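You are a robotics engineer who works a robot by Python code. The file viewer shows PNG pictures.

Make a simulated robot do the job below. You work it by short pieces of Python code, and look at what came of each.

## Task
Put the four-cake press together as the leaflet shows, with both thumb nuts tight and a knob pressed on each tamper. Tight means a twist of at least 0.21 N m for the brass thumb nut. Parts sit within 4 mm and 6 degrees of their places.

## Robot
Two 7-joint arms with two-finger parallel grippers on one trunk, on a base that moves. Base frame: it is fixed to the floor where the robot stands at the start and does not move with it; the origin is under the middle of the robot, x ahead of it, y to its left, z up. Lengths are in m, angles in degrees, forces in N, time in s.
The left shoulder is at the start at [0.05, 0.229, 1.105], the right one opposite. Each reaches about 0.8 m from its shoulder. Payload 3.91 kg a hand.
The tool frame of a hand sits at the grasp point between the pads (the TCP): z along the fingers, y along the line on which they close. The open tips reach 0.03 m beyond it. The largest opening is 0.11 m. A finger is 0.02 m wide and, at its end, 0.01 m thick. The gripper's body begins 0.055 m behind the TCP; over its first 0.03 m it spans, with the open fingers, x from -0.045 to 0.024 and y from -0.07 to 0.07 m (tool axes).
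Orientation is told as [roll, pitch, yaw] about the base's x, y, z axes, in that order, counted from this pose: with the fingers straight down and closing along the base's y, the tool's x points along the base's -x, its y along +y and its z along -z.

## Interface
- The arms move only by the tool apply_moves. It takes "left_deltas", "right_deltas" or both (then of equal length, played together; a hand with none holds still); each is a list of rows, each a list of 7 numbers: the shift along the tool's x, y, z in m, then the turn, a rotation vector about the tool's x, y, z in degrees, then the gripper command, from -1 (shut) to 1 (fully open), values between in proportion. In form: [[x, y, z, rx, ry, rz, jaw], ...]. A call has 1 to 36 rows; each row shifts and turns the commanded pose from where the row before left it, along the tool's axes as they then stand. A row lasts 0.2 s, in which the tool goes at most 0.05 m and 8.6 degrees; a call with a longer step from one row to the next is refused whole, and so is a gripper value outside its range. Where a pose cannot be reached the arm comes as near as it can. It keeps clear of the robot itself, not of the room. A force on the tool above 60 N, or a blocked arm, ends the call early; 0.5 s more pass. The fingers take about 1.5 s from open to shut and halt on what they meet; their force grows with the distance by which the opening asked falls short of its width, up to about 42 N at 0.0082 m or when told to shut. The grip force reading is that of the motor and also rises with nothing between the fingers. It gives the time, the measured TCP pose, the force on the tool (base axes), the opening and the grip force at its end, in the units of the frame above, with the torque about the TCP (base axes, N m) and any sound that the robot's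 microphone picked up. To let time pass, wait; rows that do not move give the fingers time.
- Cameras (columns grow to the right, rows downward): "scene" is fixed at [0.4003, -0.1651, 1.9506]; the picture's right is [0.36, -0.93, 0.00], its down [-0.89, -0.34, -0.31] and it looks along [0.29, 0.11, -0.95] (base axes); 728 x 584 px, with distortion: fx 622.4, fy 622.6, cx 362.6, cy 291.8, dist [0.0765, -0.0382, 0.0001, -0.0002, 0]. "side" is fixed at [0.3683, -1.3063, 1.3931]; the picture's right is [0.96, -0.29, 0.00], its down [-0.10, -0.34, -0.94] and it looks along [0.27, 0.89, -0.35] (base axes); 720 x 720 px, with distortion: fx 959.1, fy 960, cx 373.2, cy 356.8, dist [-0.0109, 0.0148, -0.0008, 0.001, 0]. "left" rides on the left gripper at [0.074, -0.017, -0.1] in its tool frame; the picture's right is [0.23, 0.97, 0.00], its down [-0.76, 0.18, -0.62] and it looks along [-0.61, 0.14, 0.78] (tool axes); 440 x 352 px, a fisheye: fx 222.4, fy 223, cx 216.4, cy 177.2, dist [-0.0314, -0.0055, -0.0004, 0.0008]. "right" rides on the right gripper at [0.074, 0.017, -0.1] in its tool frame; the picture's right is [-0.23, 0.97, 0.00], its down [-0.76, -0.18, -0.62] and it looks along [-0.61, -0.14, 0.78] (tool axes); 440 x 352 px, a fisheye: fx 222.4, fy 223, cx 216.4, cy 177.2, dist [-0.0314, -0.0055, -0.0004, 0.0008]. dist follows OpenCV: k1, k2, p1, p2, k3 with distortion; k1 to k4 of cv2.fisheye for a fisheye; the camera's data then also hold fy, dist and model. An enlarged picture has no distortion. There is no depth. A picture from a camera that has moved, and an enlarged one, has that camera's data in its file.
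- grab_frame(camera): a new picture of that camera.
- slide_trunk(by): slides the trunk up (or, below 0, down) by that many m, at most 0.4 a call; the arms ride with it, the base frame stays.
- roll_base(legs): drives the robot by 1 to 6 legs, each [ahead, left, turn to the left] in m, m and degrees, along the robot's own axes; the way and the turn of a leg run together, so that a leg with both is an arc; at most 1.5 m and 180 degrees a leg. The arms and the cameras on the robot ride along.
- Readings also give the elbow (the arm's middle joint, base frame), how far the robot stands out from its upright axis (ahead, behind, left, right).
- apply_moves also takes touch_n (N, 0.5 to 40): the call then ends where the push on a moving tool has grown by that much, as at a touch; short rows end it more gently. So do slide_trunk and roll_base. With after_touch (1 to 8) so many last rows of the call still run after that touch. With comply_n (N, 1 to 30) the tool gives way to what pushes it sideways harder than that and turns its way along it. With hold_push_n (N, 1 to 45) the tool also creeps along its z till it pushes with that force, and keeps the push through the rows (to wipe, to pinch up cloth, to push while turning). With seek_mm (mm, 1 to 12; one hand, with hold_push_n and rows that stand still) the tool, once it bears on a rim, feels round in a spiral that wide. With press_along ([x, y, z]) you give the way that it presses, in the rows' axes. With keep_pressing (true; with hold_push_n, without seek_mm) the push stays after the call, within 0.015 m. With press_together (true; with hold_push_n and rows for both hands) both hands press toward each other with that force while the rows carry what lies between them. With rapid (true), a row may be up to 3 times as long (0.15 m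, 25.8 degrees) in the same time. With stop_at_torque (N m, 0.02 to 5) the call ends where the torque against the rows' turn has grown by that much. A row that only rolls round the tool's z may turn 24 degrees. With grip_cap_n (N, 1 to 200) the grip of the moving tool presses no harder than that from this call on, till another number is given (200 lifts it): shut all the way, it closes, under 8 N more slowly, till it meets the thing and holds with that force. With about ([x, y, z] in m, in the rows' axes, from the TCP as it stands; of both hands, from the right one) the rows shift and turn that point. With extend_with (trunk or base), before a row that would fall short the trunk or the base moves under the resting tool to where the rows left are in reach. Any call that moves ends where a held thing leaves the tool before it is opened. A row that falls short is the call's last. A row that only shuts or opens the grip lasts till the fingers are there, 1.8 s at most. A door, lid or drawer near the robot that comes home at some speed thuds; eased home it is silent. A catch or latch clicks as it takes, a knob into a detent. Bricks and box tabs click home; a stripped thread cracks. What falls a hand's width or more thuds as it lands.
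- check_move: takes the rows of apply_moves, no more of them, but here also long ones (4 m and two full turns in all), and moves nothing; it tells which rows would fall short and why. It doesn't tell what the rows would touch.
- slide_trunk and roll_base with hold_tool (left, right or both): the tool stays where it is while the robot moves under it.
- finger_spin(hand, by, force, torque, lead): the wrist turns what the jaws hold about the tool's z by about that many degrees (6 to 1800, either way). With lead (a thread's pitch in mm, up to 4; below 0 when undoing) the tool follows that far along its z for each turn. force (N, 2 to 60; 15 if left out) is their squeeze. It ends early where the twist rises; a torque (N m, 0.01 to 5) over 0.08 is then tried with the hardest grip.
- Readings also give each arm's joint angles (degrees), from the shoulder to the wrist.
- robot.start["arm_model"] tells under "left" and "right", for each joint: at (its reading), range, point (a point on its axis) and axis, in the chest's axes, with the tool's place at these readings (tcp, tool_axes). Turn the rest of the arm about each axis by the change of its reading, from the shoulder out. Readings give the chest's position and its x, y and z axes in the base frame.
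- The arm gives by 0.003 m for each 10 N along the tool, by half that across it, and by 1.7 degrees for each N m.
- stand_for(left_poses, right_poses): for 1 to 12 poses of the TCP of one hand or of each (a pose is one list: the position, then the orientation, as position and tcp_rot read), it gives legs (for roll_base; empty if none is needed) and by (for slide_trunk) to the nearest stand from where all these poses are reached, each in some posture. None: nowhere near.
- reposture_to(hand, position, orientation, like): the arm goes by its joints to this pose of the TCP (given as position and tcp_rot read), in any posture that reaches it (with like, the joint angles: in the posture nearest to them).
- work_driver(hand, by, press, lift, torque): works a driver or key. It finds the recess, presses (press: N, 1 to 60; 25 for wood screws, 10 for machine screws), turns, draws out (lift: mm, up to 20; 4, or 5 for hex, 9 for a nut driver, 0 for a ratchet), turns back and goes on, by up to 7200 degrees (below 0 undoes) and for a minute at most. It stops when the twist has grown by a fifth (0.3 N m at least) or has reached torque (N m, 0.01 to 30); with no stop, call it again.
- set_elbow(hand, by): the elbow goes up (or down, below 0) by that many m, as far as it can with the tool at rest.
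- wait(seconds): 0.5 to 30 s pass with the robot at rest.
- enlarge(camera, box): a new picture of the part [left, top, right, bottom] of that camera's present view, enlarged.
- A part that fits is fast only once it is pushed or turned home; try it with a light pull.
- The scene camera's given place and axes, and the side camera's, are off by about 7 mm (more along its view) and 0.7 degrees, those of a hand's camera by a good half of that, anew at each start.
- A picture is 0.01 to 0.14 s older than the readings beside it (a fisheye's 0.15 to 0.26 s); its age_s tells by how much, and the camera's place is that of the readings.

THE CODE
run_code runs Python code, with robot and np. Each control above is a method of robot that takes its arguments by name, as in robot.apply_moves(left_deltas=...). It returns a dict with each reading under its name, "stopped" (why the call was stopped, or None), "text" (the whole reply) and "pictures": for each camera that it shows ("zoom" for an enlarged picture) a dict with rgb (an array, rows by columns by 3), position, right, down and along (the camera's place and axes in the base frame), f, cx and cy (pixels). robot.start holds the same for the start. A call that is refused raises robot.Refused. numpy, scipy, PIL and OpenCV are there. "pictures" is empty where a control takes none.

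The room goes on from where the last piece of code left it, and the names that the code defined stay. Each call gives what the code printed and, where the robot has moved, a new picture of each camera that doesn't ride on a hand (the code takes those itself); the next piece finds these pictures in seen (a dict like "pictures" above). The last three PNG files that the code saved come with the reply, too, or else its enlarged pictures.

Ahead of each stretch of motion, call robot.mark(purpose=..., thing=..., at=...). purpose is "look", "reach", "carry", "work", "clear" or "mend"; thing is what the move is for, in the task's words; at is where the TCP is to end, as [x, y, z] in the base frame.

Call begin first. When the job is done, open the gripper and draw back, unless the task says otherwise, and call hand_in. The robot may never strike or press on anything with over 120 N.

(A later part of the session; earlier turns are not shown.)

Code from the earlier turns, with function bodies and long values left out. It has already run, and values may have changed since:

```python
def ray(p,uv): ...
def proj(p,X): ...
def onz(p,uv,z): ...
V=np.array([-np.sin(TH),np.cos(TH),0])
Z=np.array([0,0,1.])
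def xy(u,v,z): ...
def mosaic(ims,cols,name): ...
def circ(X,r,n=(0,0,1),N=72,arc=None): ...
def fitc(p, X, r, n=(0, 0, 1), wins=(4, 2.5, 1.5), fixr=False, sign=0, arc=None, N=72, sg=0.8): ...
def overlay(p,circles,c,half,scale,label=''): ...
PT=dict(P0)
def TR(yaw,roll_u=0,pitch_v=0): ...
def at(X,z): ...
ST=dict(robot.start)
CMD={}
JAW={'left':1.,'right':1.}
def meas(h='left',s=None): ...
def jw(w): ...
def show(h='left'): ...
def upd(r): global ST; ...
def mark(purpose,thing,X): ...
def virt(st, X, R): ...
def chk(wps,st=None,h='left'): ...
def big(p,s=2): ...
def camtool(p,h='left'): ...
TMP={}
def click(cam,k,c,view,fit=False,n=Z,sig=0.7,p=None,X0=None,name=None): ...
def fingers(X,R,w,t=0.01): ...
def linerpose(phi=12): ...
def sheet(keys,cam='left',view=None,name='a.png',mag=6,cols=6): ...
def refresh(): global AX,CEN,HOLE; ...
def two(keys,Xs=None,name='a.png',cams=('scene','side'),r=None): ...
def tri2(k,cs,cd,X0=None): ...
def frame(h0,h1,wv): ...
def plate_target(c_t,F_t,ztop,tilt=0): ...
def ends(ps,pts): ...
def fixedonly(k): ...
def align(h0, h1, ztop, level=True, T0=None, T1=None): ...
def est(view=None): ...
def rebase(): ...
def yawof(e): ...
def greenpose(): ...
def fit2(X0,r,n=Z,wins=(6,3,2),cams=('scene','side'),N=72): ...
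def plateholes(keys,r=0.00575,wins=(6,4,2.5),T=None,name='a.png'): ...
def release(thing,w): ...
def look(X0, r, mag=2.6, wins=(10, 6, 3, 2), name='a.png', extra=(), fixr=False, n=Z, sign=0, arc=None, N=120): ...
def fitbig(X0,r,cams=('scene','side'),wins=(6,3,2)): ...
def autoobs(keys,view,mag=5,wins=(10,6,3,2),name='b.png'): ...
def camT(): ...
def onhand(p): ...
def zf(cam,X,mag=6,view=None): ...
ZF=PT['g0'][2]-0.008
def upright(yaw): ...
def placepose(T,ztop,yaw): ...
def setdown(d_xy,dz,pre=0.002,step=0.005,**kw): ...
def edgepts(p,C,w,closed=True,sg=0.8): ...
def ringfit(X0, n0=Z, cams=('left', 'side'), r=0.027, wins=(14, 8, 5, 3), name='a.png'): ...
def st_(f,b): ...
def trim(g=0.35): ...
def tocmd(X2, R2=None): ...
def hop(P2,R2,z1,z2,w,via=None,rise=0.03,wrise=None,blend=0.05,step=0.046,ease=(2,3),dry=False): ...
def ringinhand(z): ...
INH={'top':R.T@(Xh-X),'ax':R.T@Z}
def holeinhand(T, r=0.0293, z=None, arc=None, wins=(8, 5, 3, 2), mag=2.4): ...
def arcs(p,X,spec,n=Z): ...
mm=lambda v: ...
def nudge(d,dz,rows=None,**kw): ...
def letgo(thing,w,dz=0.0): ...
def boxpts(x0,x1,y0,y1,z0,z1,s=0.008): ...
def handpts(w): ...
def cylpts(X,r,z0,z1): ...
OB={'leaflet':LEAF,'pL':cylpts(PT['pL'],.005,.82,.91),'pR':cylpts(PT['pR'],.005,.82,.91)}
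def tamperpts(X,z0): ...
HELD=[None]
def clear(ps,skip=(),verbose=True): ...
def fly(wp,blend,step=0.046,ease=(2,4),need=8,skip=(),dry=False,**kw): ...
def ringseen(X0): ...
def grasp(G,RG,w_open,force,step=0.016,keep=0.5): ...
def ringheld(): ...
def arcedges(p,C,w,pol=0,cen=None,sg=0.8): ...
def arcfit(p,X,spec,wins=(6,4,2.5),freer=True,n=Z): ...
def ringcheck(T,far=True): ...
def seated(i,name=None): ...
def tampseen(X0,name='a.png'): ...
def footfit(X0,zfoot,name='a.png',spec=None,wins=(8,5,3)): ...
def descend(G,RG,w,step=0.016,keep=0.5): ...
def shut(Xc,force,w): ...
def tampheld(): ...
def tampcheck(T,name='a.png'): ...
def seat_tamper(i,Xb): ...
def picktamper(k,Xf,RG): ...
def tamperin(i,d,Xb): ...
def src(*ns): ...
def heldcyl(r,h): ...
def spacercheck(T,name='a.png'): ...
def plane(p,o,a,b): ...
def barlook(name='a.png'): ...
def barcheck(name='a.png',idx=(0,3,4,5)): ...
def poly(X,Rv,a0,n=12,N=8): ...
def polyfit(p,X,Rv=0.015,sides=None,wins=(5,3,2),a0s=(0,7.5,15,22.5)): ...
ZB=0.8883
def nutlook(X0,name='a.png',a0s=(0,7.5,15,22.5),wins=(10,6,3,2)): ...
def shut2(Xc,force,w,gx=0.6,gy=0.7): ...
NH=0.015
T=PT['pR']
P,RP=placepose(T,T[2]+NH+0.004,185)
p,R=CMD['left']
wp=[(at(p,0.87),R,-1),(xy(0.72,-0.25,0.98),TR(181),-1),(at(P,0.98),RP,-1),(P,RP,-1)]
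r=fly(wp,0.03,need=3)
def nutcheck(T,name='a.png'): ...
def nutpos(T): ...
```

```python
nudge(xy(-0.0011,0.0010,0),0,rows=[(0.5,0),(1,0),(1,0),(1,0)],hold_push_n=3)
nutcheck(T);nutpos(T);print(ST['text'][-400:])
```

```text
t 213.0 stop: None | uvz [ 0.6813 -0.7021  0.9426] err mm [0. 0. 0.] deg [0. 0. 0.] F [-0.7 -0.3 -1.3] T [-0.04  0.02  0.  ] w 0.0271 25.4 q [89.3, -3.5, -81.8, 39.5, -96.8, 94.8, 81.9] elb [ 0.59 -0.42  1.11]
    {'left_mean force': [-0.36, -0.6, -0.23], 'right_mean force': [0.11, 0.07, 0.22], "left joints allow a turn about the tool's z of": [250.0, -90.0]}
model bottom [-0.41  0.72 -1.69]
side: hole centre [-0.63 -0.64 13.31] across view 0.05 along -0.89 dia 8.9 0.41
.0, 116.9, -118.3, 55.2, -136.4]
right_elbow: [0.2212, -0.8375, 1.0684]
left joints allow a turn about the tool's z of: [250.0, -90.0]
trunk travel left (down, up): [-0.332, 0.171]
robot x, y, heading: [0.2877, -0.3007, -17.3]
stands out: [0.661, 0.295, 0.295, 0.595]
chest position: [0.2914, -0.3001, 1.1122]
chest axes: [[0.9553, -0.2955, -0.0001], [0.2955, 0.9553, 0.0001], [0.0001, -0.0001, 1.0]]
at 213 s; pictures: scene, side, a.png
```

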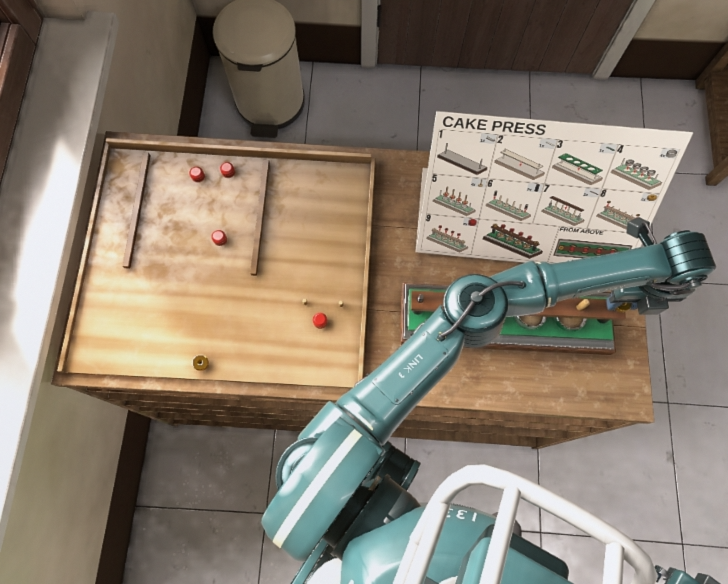

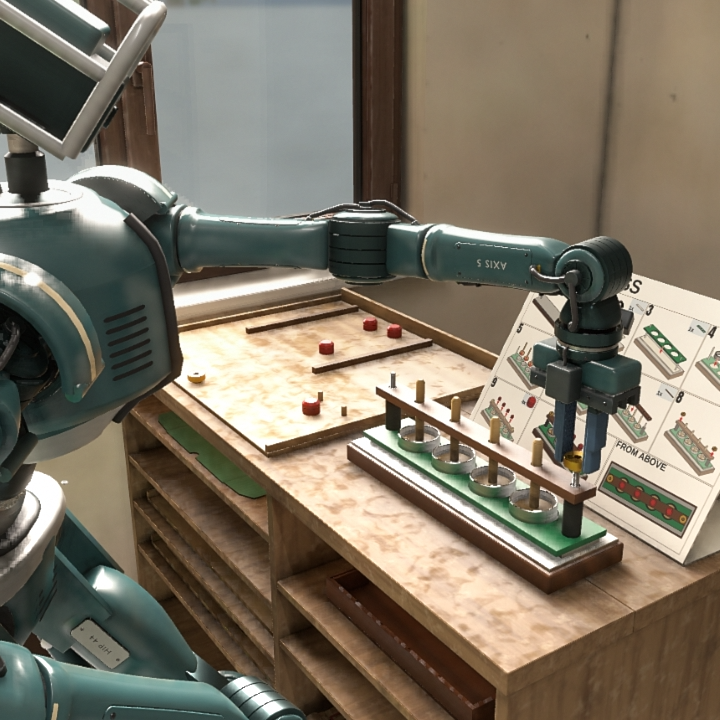

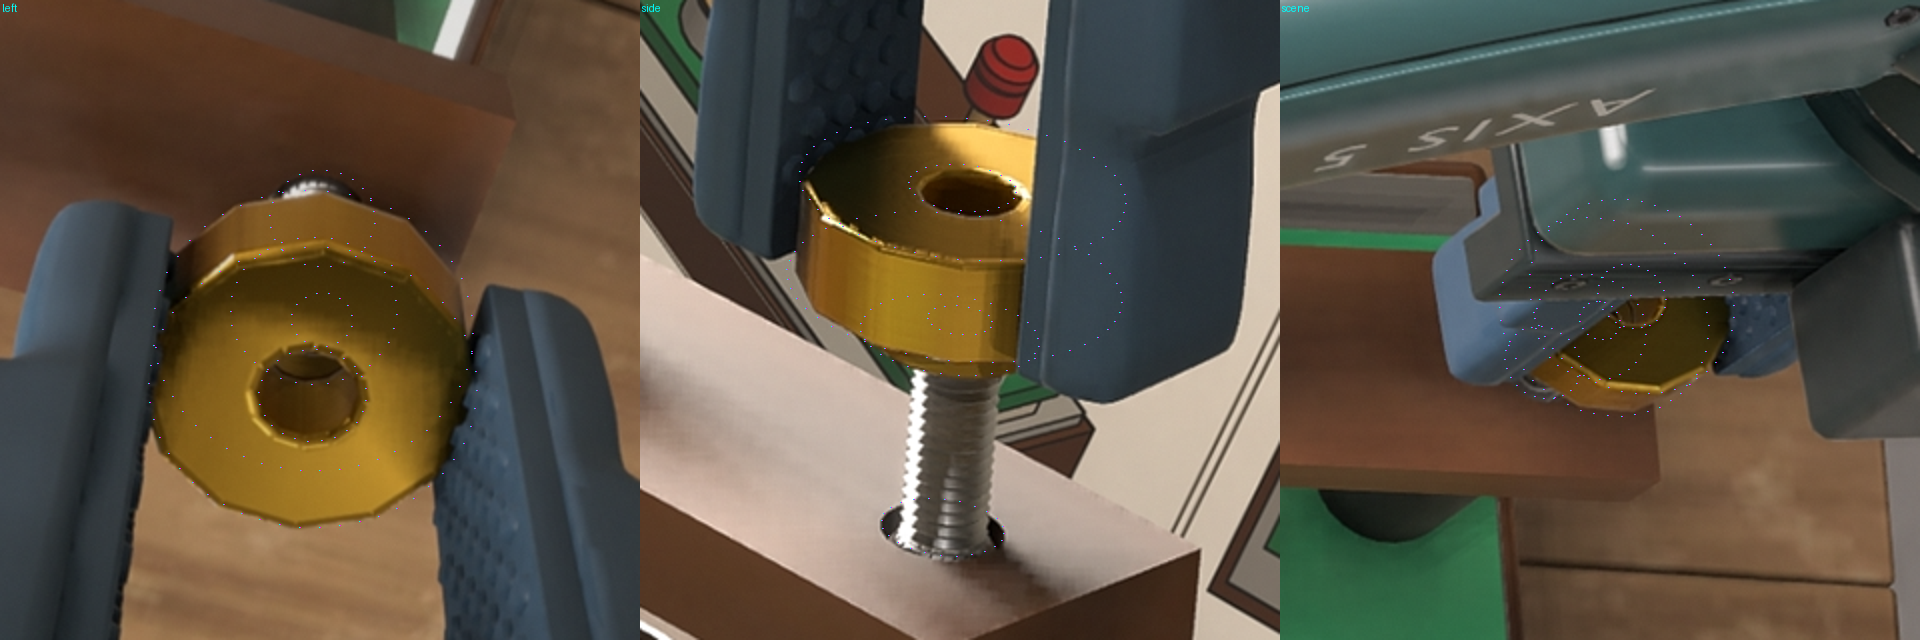

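```python
X,R=est();z0=X[2]
mark('work','first brass thumb nut',X-Z*0.003)
rows=[[0,0,0,0,0,0,-1]]*3+[[0,0,0,0,0,a,-1] for a in [12]+[24]*9+[12]]
print(robot.check_move(left_deltas=rows)['text'])
r=robot.apply_moves(left_deltas=rows,hold_push_n=4,stop_at_torque=0.12);upd(r);CMD['left']=meas('left');show()
X,R=est();print('sank mm',(z0-X[2])*1e3)
nutcheck(T);nutpos(T);print(ST['text'][-300:])
```

```text
every row is in reach
t 216.7 stop: None | uvz [ 0.6802 -0.7026  0.928 ] err mm [0. 0. 0.] deg [0. 0. 0.] F [-1.7 -5.   4.6] T [ 0.03 -0.07  0.03] w 0.0271 25.1 q [89.5, -3.0, -86.9, 40.0, -92.5, 91.3, -158.4] elb [ 0.59 -0.41  1.11]
    {"left joints allow a turn about the tool's z of": [10.0, -330.0]}
sank mm 14.957970842143453
model bottom [ -0.51  -1.08 -16.64]
side: hole centre [-1.05 -1.47 -1.64] across view 0.37 along -1.77 dia 11.5 0.37
out the tool's z of: [10.0, -330.0]
trunk travel left (down, up): [-0.332, 0.171]
robot x, y, heading: [0.2877, -0.3007, -17.3]
stands out: [0.64, 0.295, 0.295, 0.595]
chest position: [0.2911, -0.3002, 1.1123]
chest axes: [[0.9553, -0.2955, 0.0003], [0.2955, 0.9553, 0.0004], [-0.0004, -0.0002, 1.0]]
at 217 s; pictures: scene, side, a.png
```

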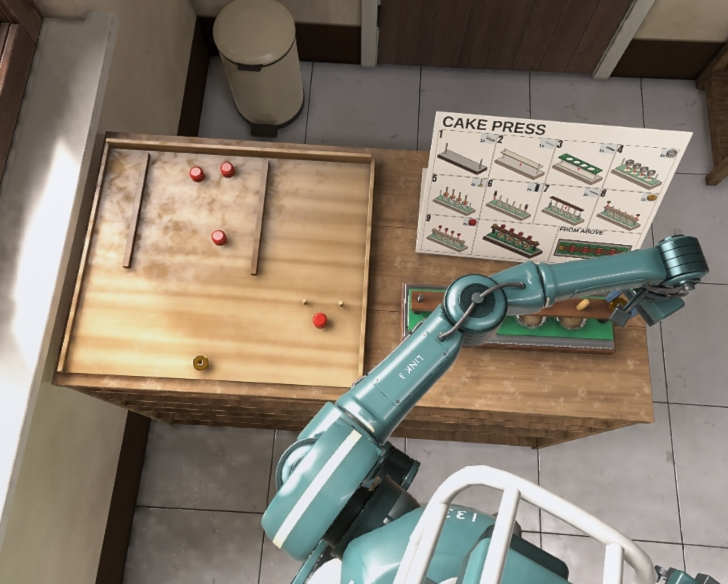

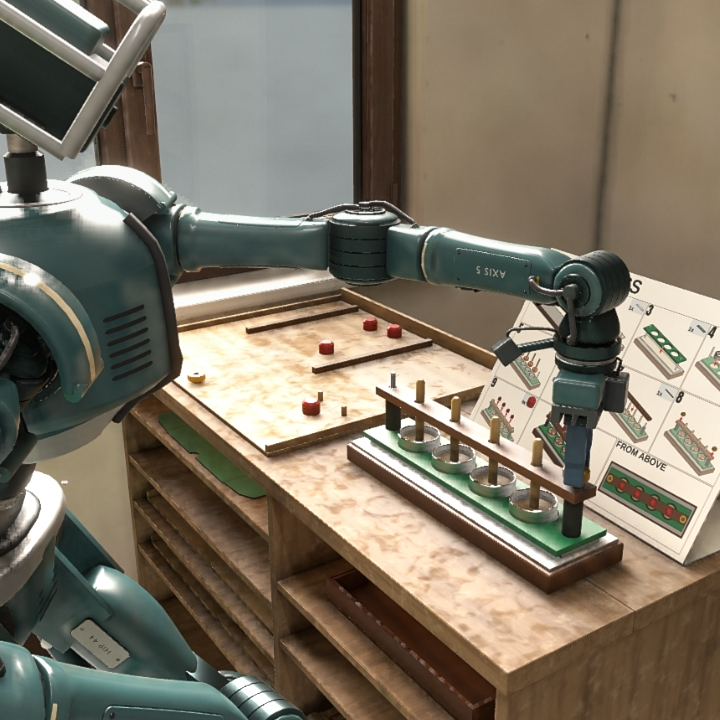

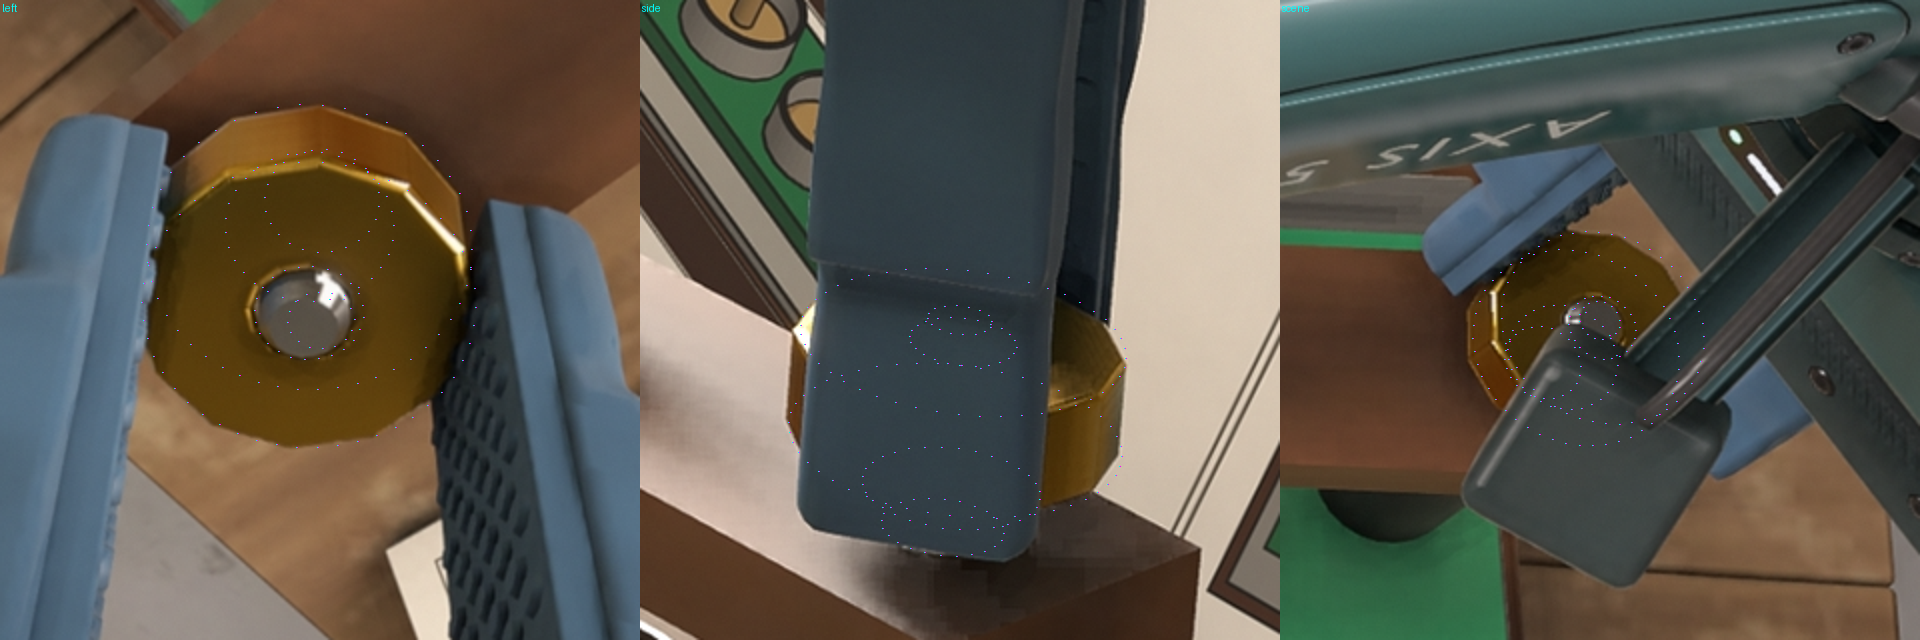

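```python
X,R=est()
mark('work','first brass thumb nut',at(T,X[2]-0.0047))
r=robot.finger_spin(hand='left',by=1800,force=15,torque=0.32,lead=1.25);upd(r);CMD['left']=meas('left');show()
print(r['text'][:300]);print(r['text'][-900:])
def nutview(T,name='a.png'):
    ims=[];top=at(T,ZB+NH)
    for cam,mag in(('left',4),('side',6),('scene',6)):
        p=zf(cam,top,mag);TMP[cam]=p;c=proj(p,top)[0]
        C=[circ(top,0.0146,N=48),circ(top,0.0048,N=24),circ(top-Z*0.010,0.015,N=48),circ(at(T,ZB),0.008,N=32),circ(T,0.0029,N=16)]
        ims.append(overlay(p,C,c,160,2,cam))
    mosaic(ims,3,name)
nutview(T)
```

```text
t 284.8 stop: None | uvz [ 0.6814 -0.703   0.9244] err mm [0. 0. 0.] deg [0. 0. 0.] F [ 0.2 -0.4  0. ] T [ 0.03 -0.03  0.  ] w 0.0424 0.1 q [90.5, -2.3, -90.7, 41.6, -89.4, 89.1, -147.7] elb [ 0.6  -0.41  1.12]
    {'left_mean force': [0.14, -0.08, 0.02], 'right_mean force': [0.13, -0.05, 0.12], 'fingers rolled': 1070.0, 'strokes': 7}
t: 284.8
left_position: [0.8572, -0.4731, 0.9244]
left_tcp_rot: [-0.2, -0.9, -28.8]
left_wrist_force: [0.3, -0.3, 0.0]
left_mean force: [0.14, -0.08, 0.02]
left_ft_torque: [0.04, -0.02, 0.0]
left_grip_width: 0.0424
left_grasp_force: 0.1
left_joint angles: [90.5, -2.3, -90.7, 41.6, -89.4, 89.1, -147.
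[-0.2, -0.9, -28.8]
left_wrist_force: [0.3, -0.3, 0.0]
left_mean force: [0.14, -0.08, 0.02]
left_ft_torque: [0.04, -0.02, 0.0]
left_grip_width: 0.0424
left_grasp_force: 0.1
left_joint angles: [90.5, -2.3, -90.7, 41.6, -89.4, 89.1, -147.7]
left_elbow: [0.6891, -0.2153, 1.1151]
right_position: [0.4466, -0.7462, 0.702]
right_tcp_rot: [0.0, 0.0, -17.1]
right_wrist_force: [1.0, -0.2, 0.1]
right_mean force: [0.13, -0.05, 0.12]
right_ft_torque: [-0.01, 0.0, -0.01]
right_grip_width: 0.1101
right_grasp_force: 0.0
right_joint angles: [47.3, 82.5, -91.0, 116.9, -118.3, 55.2, -136.4]
right_elbow: [0.2212, -0.8375, 1.0684]
trunk travel left (down, up): [-0.332, 0.171]
robot x, y, heading: [0.2877, -0.3007, -17.3]
stands out: [0.638, 0.295, 0.295, 0.595]
chest position: [0.2914, -0.3, 1.1123]
chest axes: [[0.9554, -0.2955, 0.0], [0.2955, 0.9554, 0.0], [0.0, 0.0, 1.0]]
fingers rolled: 1070.0
strokes: 7
at 285 s; pictures: scene, side, a.png
```

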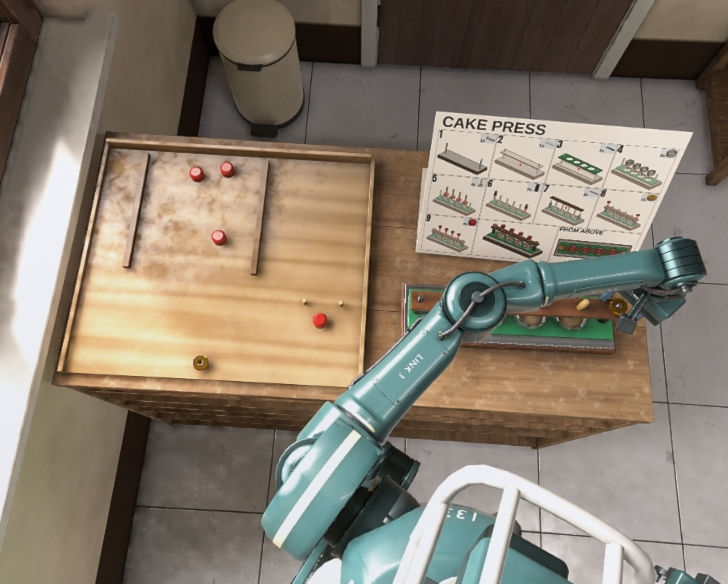

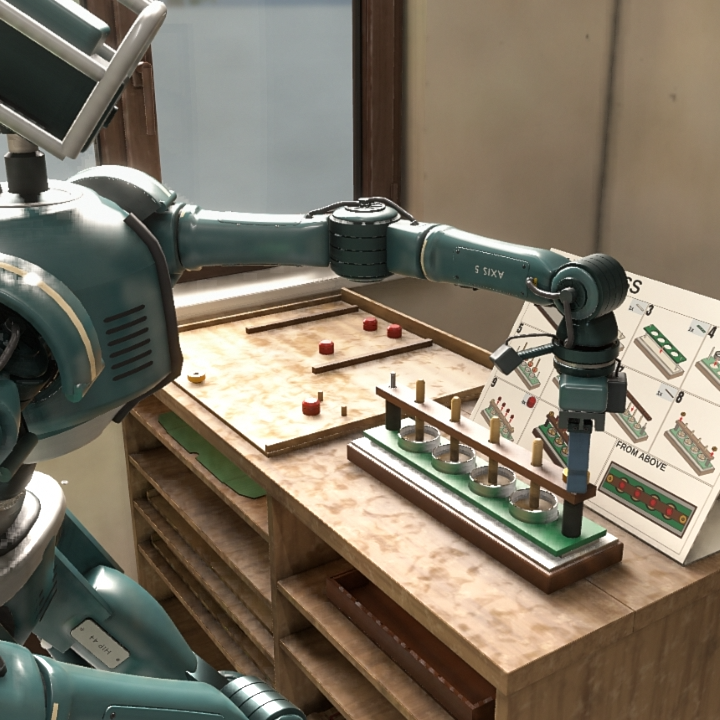

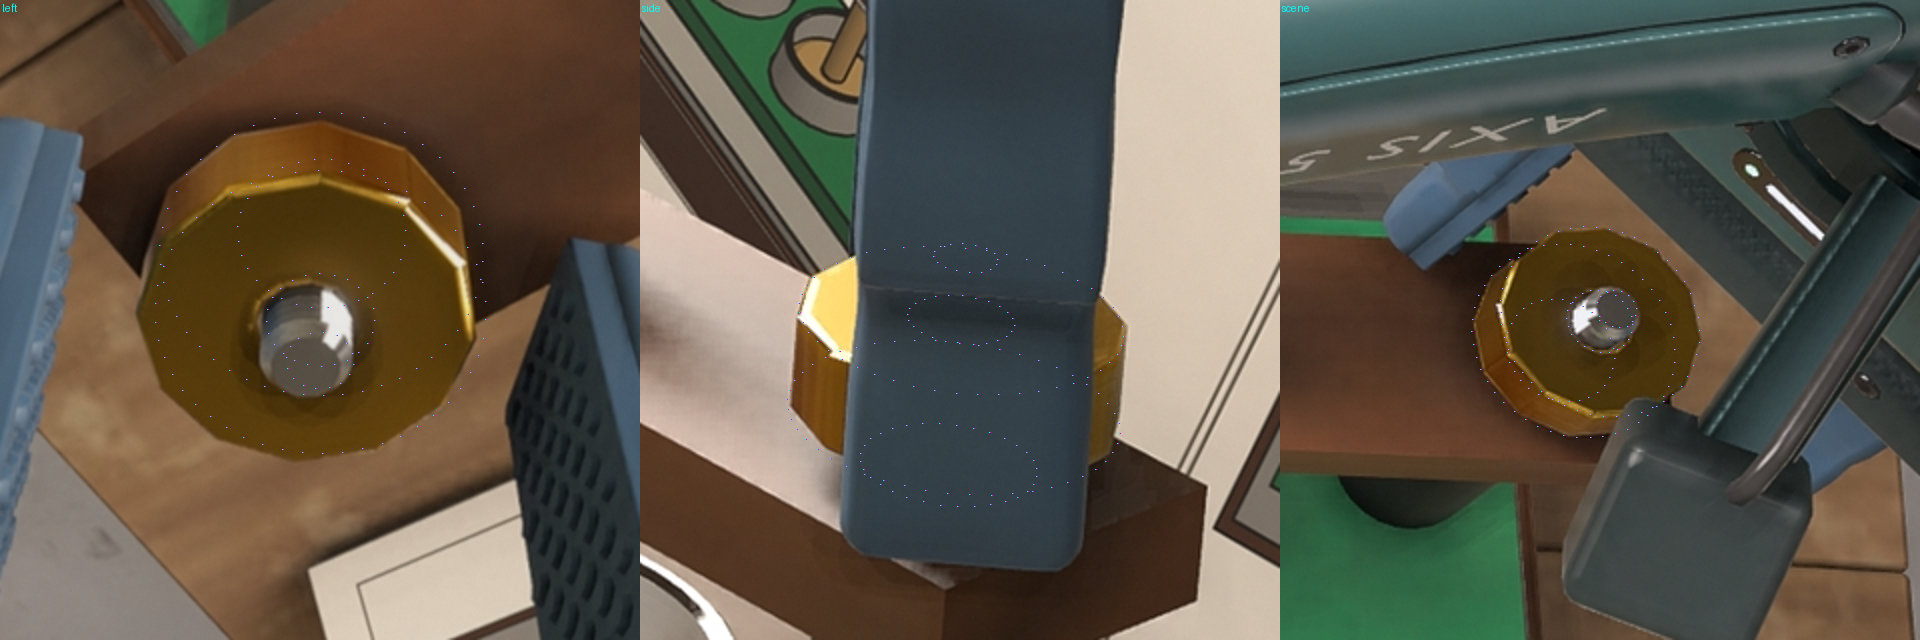

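```python
print({k:v for k,v in r.items() if k not in('pictures','text') and not k.startswith(('left','right','chest'))})
def nutheight(T,name='b.png',cams=('scene',)):
    out=[];ims=[]
    for cam in cams:
        top=at(T,ZB+NH);p=zf(cam,top);c,Xc,rv,a=polyfit(p,top,0.0143,wins=(6,3,2))
        o_,d_=ray(p,proj(p,Xc)[0]);s=((T-o_)[:2]@d_[:2])/(d_[:2]@d_[:2]);Xa=o_+s*d_
        print(cam,'top above seated',round((Xa[2]-top[2])*1e3,2),'miss',round(np.linalg.norm((Xa-T)[:2])*1e3,2),'dia',round(rv*2000,2),'angle',round(a,1),round(c,1))
        ims.append(overlay(p,poly(Xc,rv,a),proj(p,top)[0],110,3,cam))
    mosaic(ims,len(ims),name)
nutheight(T,cams=('scene','side'))
```

```text
{'stopped': None, 't': 284.8, 'trunk travel left (down, up)': [-0.332, 0.171], 'robot x, y, heading': [0.2877, -0.3007, -17.3], 'stands out': [0.638, 0.295, 0.295, 0.595], 'fingers rolled': 1070.0, 'strokes': 7}
scene top above seated 0.72 miss 0.03 dia 28.77 angle 22.7 5.9
side top above seated 0.13 miss 0.13 dia 29.59 angle 24.2 6.6
at 285 s; pictures: b.png
```

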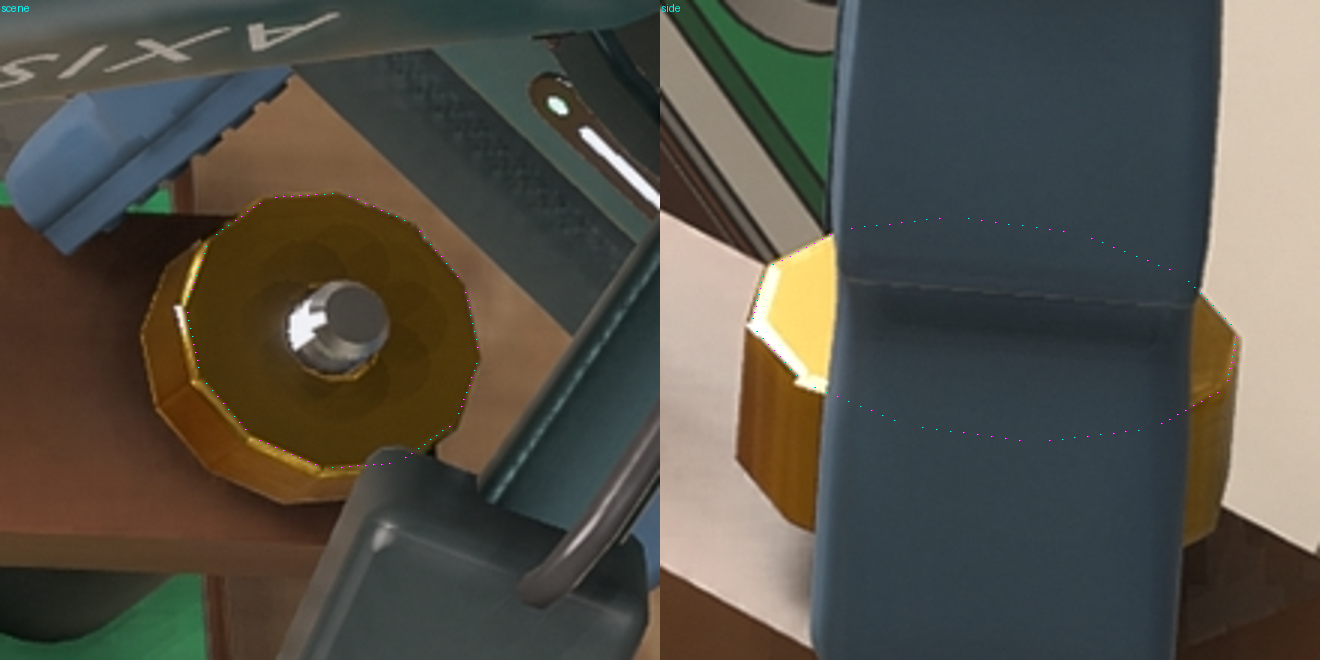

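```python
X,R=est()
mark('work','first brass thumb nut',at(T,X[2]-0.0007))
r=robot.finger_spin(hand='left',by=720,force=15,torque=0.32,lead=1.25);upd(r);CMD['left']=meas('left');show()
print(r['text'][-400:])
nutheight(T,cams=('scene','side'))
```

```text
t 348.4 stop: the twist at the wrist rose to the torque asked for | uvz [ 0.6804 -0.703   0.924 ] err mm [0. 0. 0.] deg [0. 0. 0.] F [-0.1 -0.5 -0.1] T [-0.   -0.01 -0.03] w 0.0432 0.0 q [90.6, -2.7, -91.5, 40.8, -88.5, 89.1, 30.9] elb [ 0.6  -0.41  1.11]
    {'left_mean force': [0.25, -0.15, -0.03], 'right_mean force': [-0.1, -0.05, -0.18], 'fingers rolled': 414.0, 'strokes': 8}
8.3, 55.2, -136.4]
right_elbow: [0.2212, -0.8375, 1.0684]
trunk travel left (down, up): [-0.332, 0.171]
robot x, y, heading: [0.2877, -0.3007, -17.3]
stands out: [0.692, 0.295, 0.295, 0.595]
chest position: [0.2914, -0.3, 1.1123]
chest axes: [[0.9554, -0.2955, 0.0], [0.2955, 0.9554, 0.0], [0.0, 0.0, 1.0]]
fingers rolled: 414.0
strokes: 8
stopped: the twist at the wrist rose to the torque asked for
scene top above seated 1.05 miss 0.31 dia 30.29 angle 22.2 6.5
side top above seated -0.94 miss 0.15 dia 29.47 angle 22.3 6.4
at 348 s; pictures: scene, side, b.png
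```

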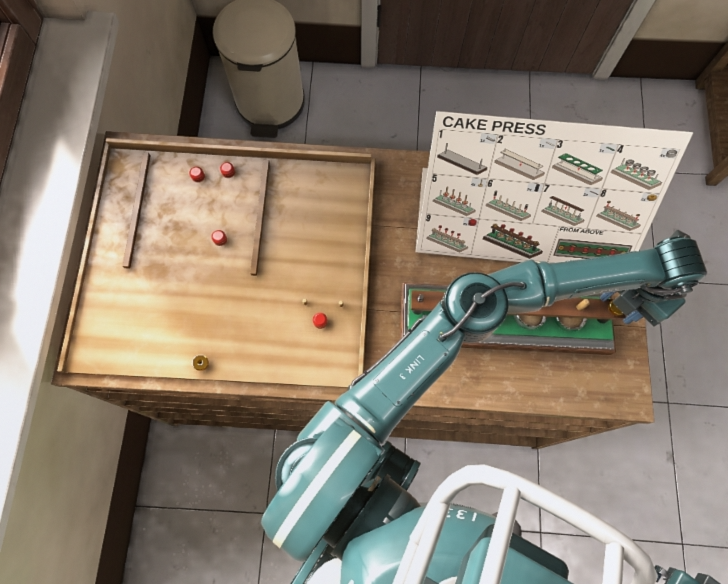

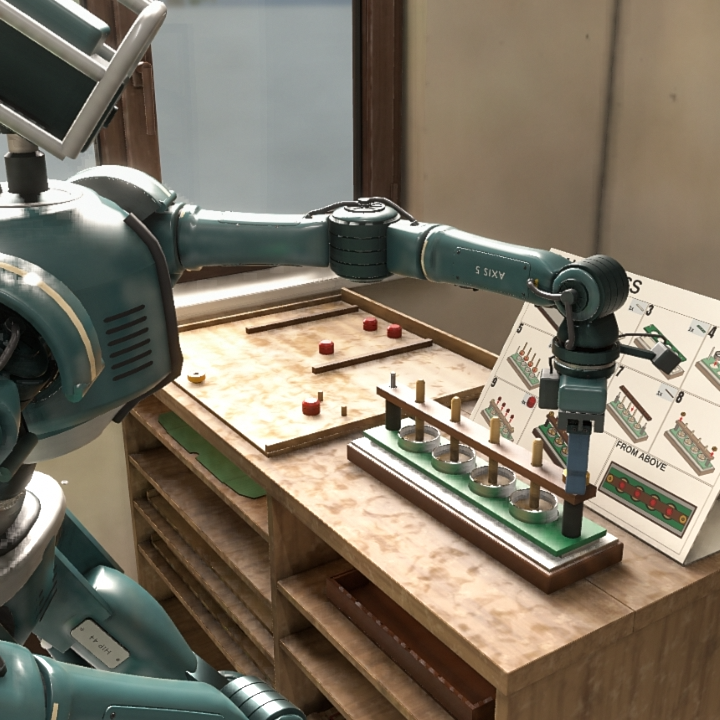

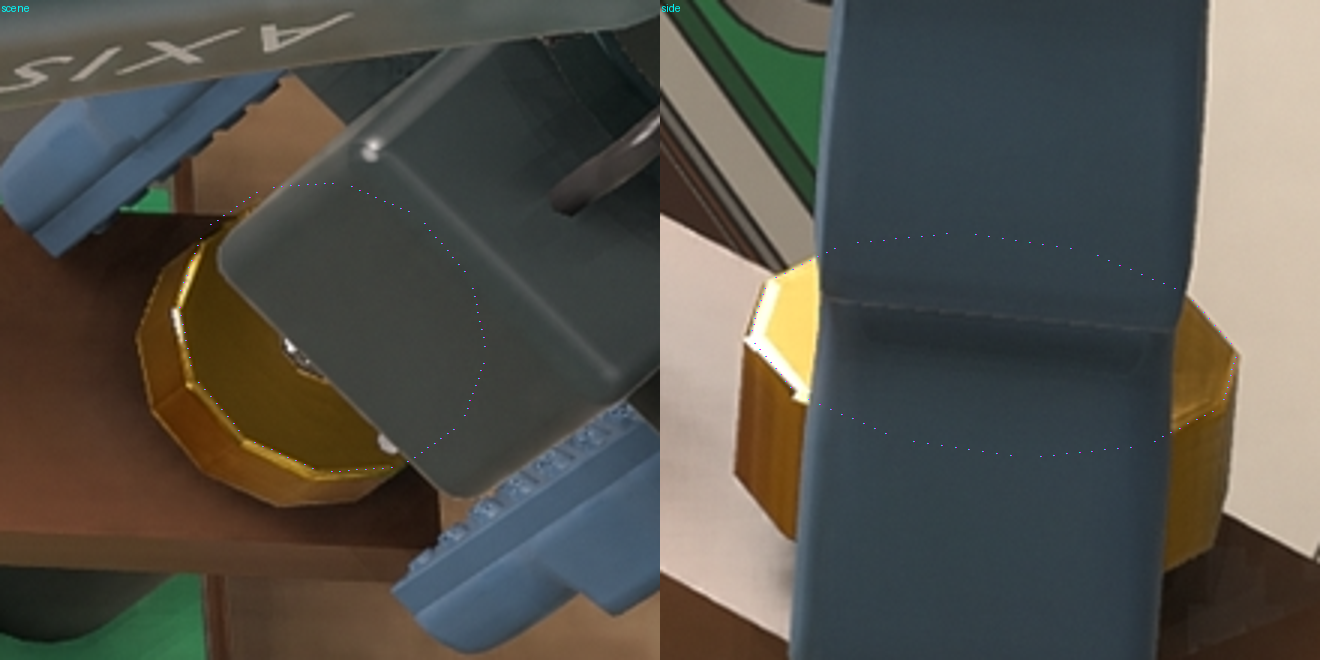

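```python
HELD[0]=None;OB['NR']=cylpts(PT['pR'],0.015,ZB+0.004,ZB+NH)
S=PT['n1']+xy(-0.0004,-0.0004,0);RG=TR(178);G=at(S,ZF+0.034)
p,R=CMD['left']=est()
wp=[(at(p,0.978),R,jw(0.044)),(xy(0.64,-0.27,0.975),TR(160),jw(0.046)),(at(G,0.91)-V*0.03,RG,jw(0.046)),(G+Z*0.05,RG,jw(0.046)),(G+Z*0.024,RG,jw(0.046))]
print(chk([(w[0],w[1]) for w in wp]+[(G,RG)]))
mark('reach','second brass thumb nut',G)
r=fly(wp,0.035,need=4)
if r:
    Xn,an,Xh=nutlook(S)
    nutheight(PT['pR'],cams=('scene','side'))
```

```text
every row is in reach
clearance mm {'NR': 1, 'pR': 2, 'bar': 10, 'n1': 15, 'SR': 22, 'T3': 25, 'T0': 26, 'T1': 26, 'T2': 27, 'pL': 36}
not run 22
at 348 s; pictures: scene, side
```

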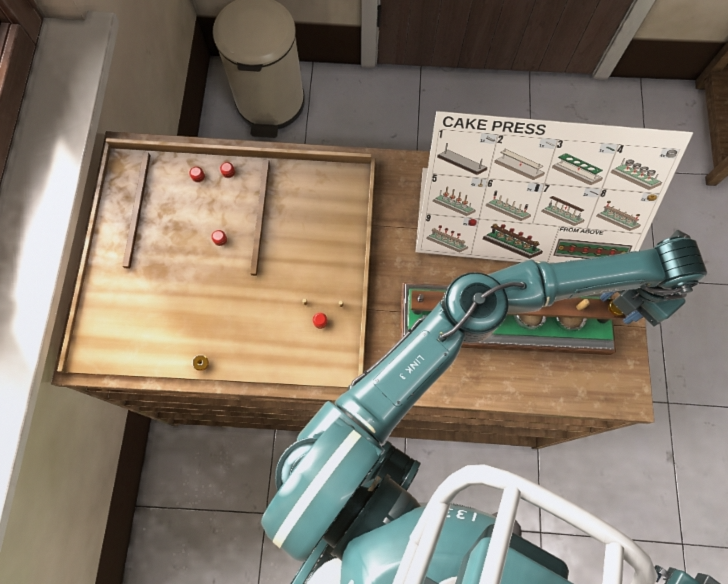

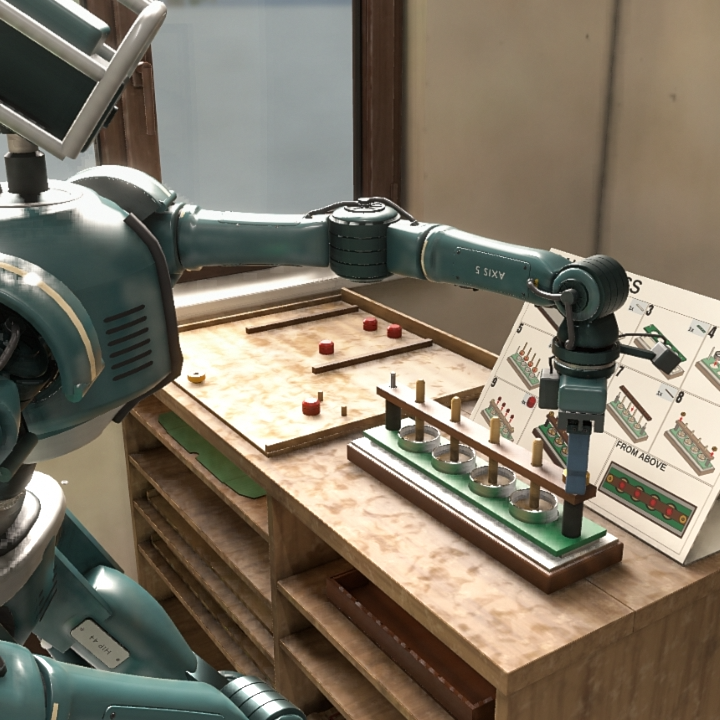

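```python
JAW['left']=jw(0.0435)
r=fly(wp,0.035,need=4)
if r:
    Xn,an,Xh=nutlook(S)
    nutheight(PT['pR'],cams=('scene','side'))
```

```text
clearance mm {'NR': 6, 'bar': 10, 'n1': 15, 'pR': 17, 'SR': 24, 'T3': 25, 'T0': 26, 'T1': 26, 'T2': 27, 'pL': 36}
t 353.3 stop: None | uvz [0.5538 0.0409 0.846 ] err mm [-4.4  0.4 -0.1] deg [-0.2   0.01  0.1 ] F [ 0.4 -0.4 -0.3] T [-0.02  0.02 -0.01] w 0.0448 0.2 q [89.1, 145.7, -103.9, 123.2, -97.1, 77.5, 10.4] elb [0.26 0.09 1.1 ]
    {"left joints allow a turn about the tool's z of": [180.0, -160.0]}
nut poly [0.79 1.14 0.  ] 29.22 13.7 8.7 | hole [0.68 0.98 0.  ] 8.99 0.76
scene top above seated -0.98 miss 0.36 dia 29.05 angle 23.1 6.1
side top above seated -0.69 miss 0.05 dia 28.95 angle 21.5 8.8
at 353 s; pictures: scene, side, a.png, b.png
```

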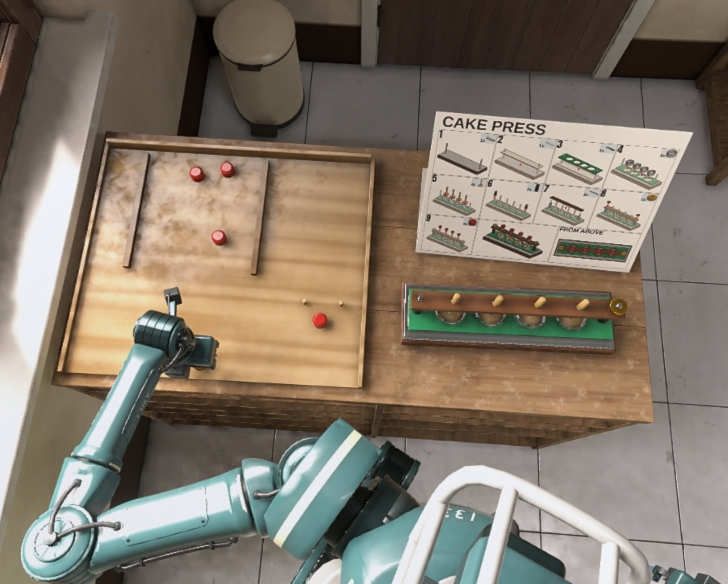

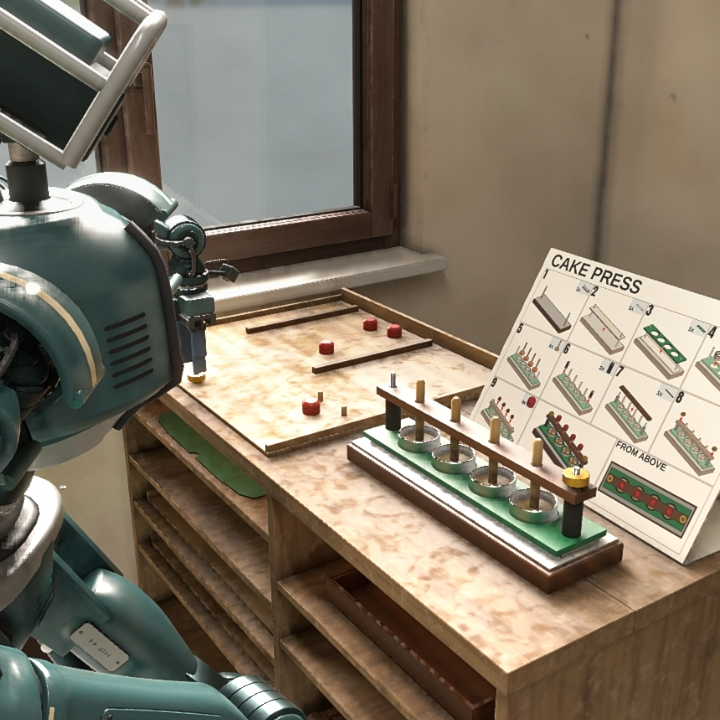

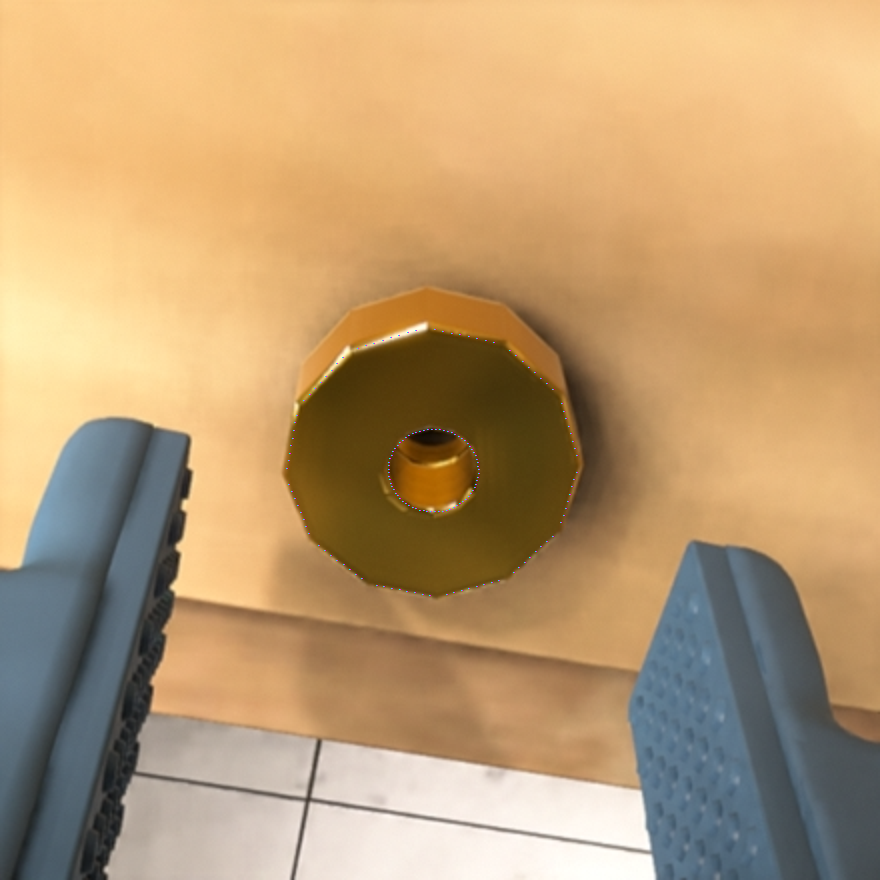

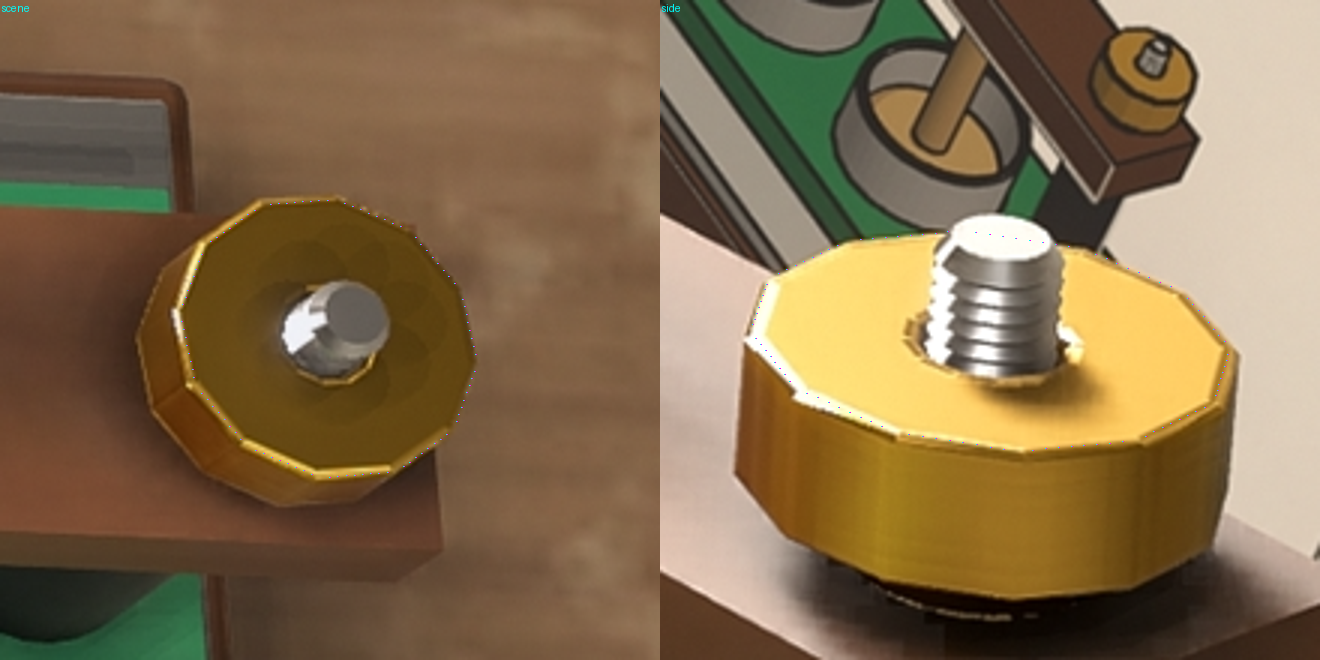

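```python
G=at((Xn+Xh)/2,ZF+0.034);RG=TR(178.5)
descend(G,RG,0.038,keep=0.55)
Xn,an,Xh=nutlook(at(G,PT['n1'][2]),name=None,a0s=(13.3,))
shut2((Xn+Xh)/2,25,0.032)
Xn,an,Xh=nutlook(Xn,wins=(6,3,2))
X,R=est();INH['top']=R.T@((Xn+Xh)/2-X);INH['ax']=R.T@Z;print(INH['top'],INH['ax'])
```

```text
t 354.1 stop: None | uvz [0.5585 0.0407 0.821 ] err mm [-2.7 -0.6 -1.5] deg [ 0.17 -0.01  0.16] F [ 0.5 -0.7 -0.7] T [0.01 0.02 0.  ] w 0.0377 0.1 q [84.3, 142.0, -109.0, 121.5, -98.5, 68.6, 13.2] elb [0.28 0.09 1.12]
    {"left joints allow a turn about the tool's z of": [180.0, -160.0]}
nut poly [-0.78 -0.36  0.  ] 29.47 13.2 6.0 | hole [-0.51 -0.33  0.  ] 8.81 0.62
centre in tool [ 0.51 -0.25  0.  ] tips 3.5
t 355.4 stop: None | uvz [0.5584 0.0407 0.8211] err mm [-3.1 -0.8 -1.4] deg [ 0.17 -0.01  0.16] F [ 0.9 -1.5  0.1] T [-0.02 -0.02 -0.03] w 0.0293 24.3 q [82.0, 141.5, -108.3, 121.7, -97.4, 67.0, 13.4] elb [0.29 0.09 1.13]
    {"left joints allow a turn about the tool's z of": [180.0, -160.0]}
nut poly [0.36 0.87 0.  ] 29.35 13.2 8.7 | hole [0.59 0.89 0.  ] 8.83 0.79
[ 0.0004 -0.0007  0.0179] [ 0.0001 -0.0051 -1.    ]
at 355 s; pictures: scene, side, a.png
```

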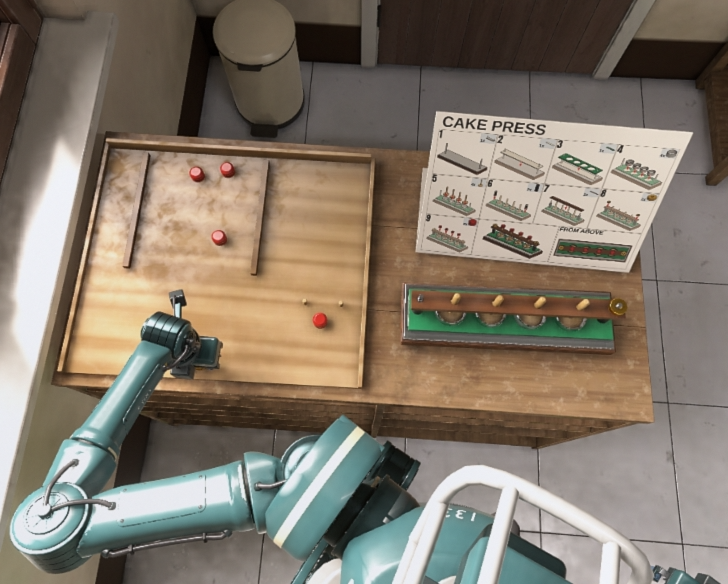

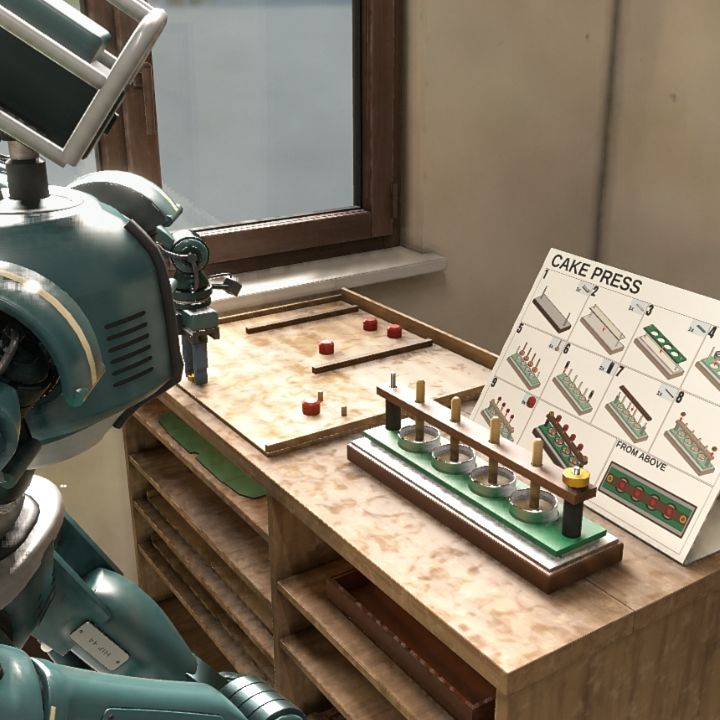

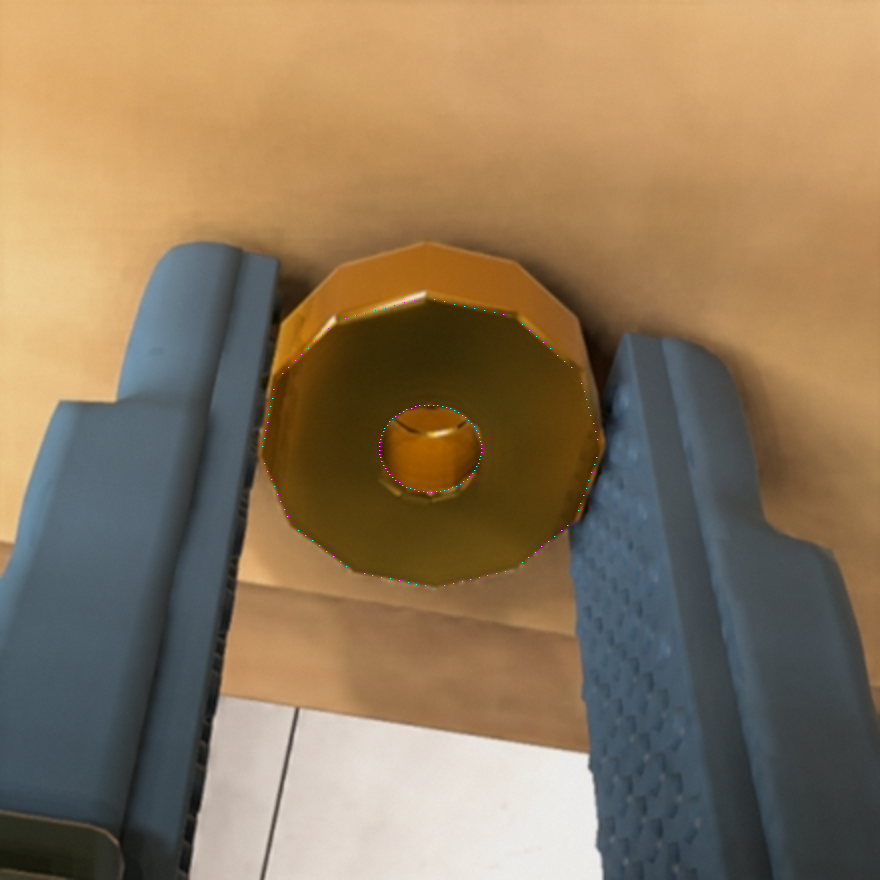

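```python
INH['top'][1]=-0.0003;INH['ax']=np.array([0,0,-1.0])
OB.pop('n1',None);HELD[0]=heldcyl(0.015,NH)
T=PT['pL'];P,RP=placepose(T,T[2]+NH+0.009,232)
p,R=CMD['left']
mark('carry','second brass thumb nut',P-Z*0.025)
wp=[(at(p,0.86),R,-1),(xy(0.62,-0.14,0.965),TR(205),-1),(at(P,0.972),RP,-1),(P,RP,-1)]
r=fly(wp,0.03,need=3)
if r: nutcheck(T);nutpos(T)
```

```text
clearance mm {'pL': 13, 'bar': 30, 'T0': 34, 'SL': 43}
t 358.6 stop: None | uvz [ 0.6749 -0.3595  0.9528] err mm [-2.4 -0.6  1.2] deg [-0.08  0.06  0.1 ] F [ 0.2  0.  -1.3] T [-0.01 -0.02 -0.02] w 0.0292 24.0 q [73.3, 63.8, -62.8, 117.5, -90.9, 104.0, 138.1] elb [ 0.64 -0.07  1.07]
    {"left joints allow a turn about the tool's z of": [310.0, -30.0]}
model bottom [-2.33 -0.28  9.82]
side: hole centre [-1.73 -1.38 24.82] across view -0.6 along -2.13 dia 8.9 0.25
at 359 s; pictures: scene, side, a.png
```

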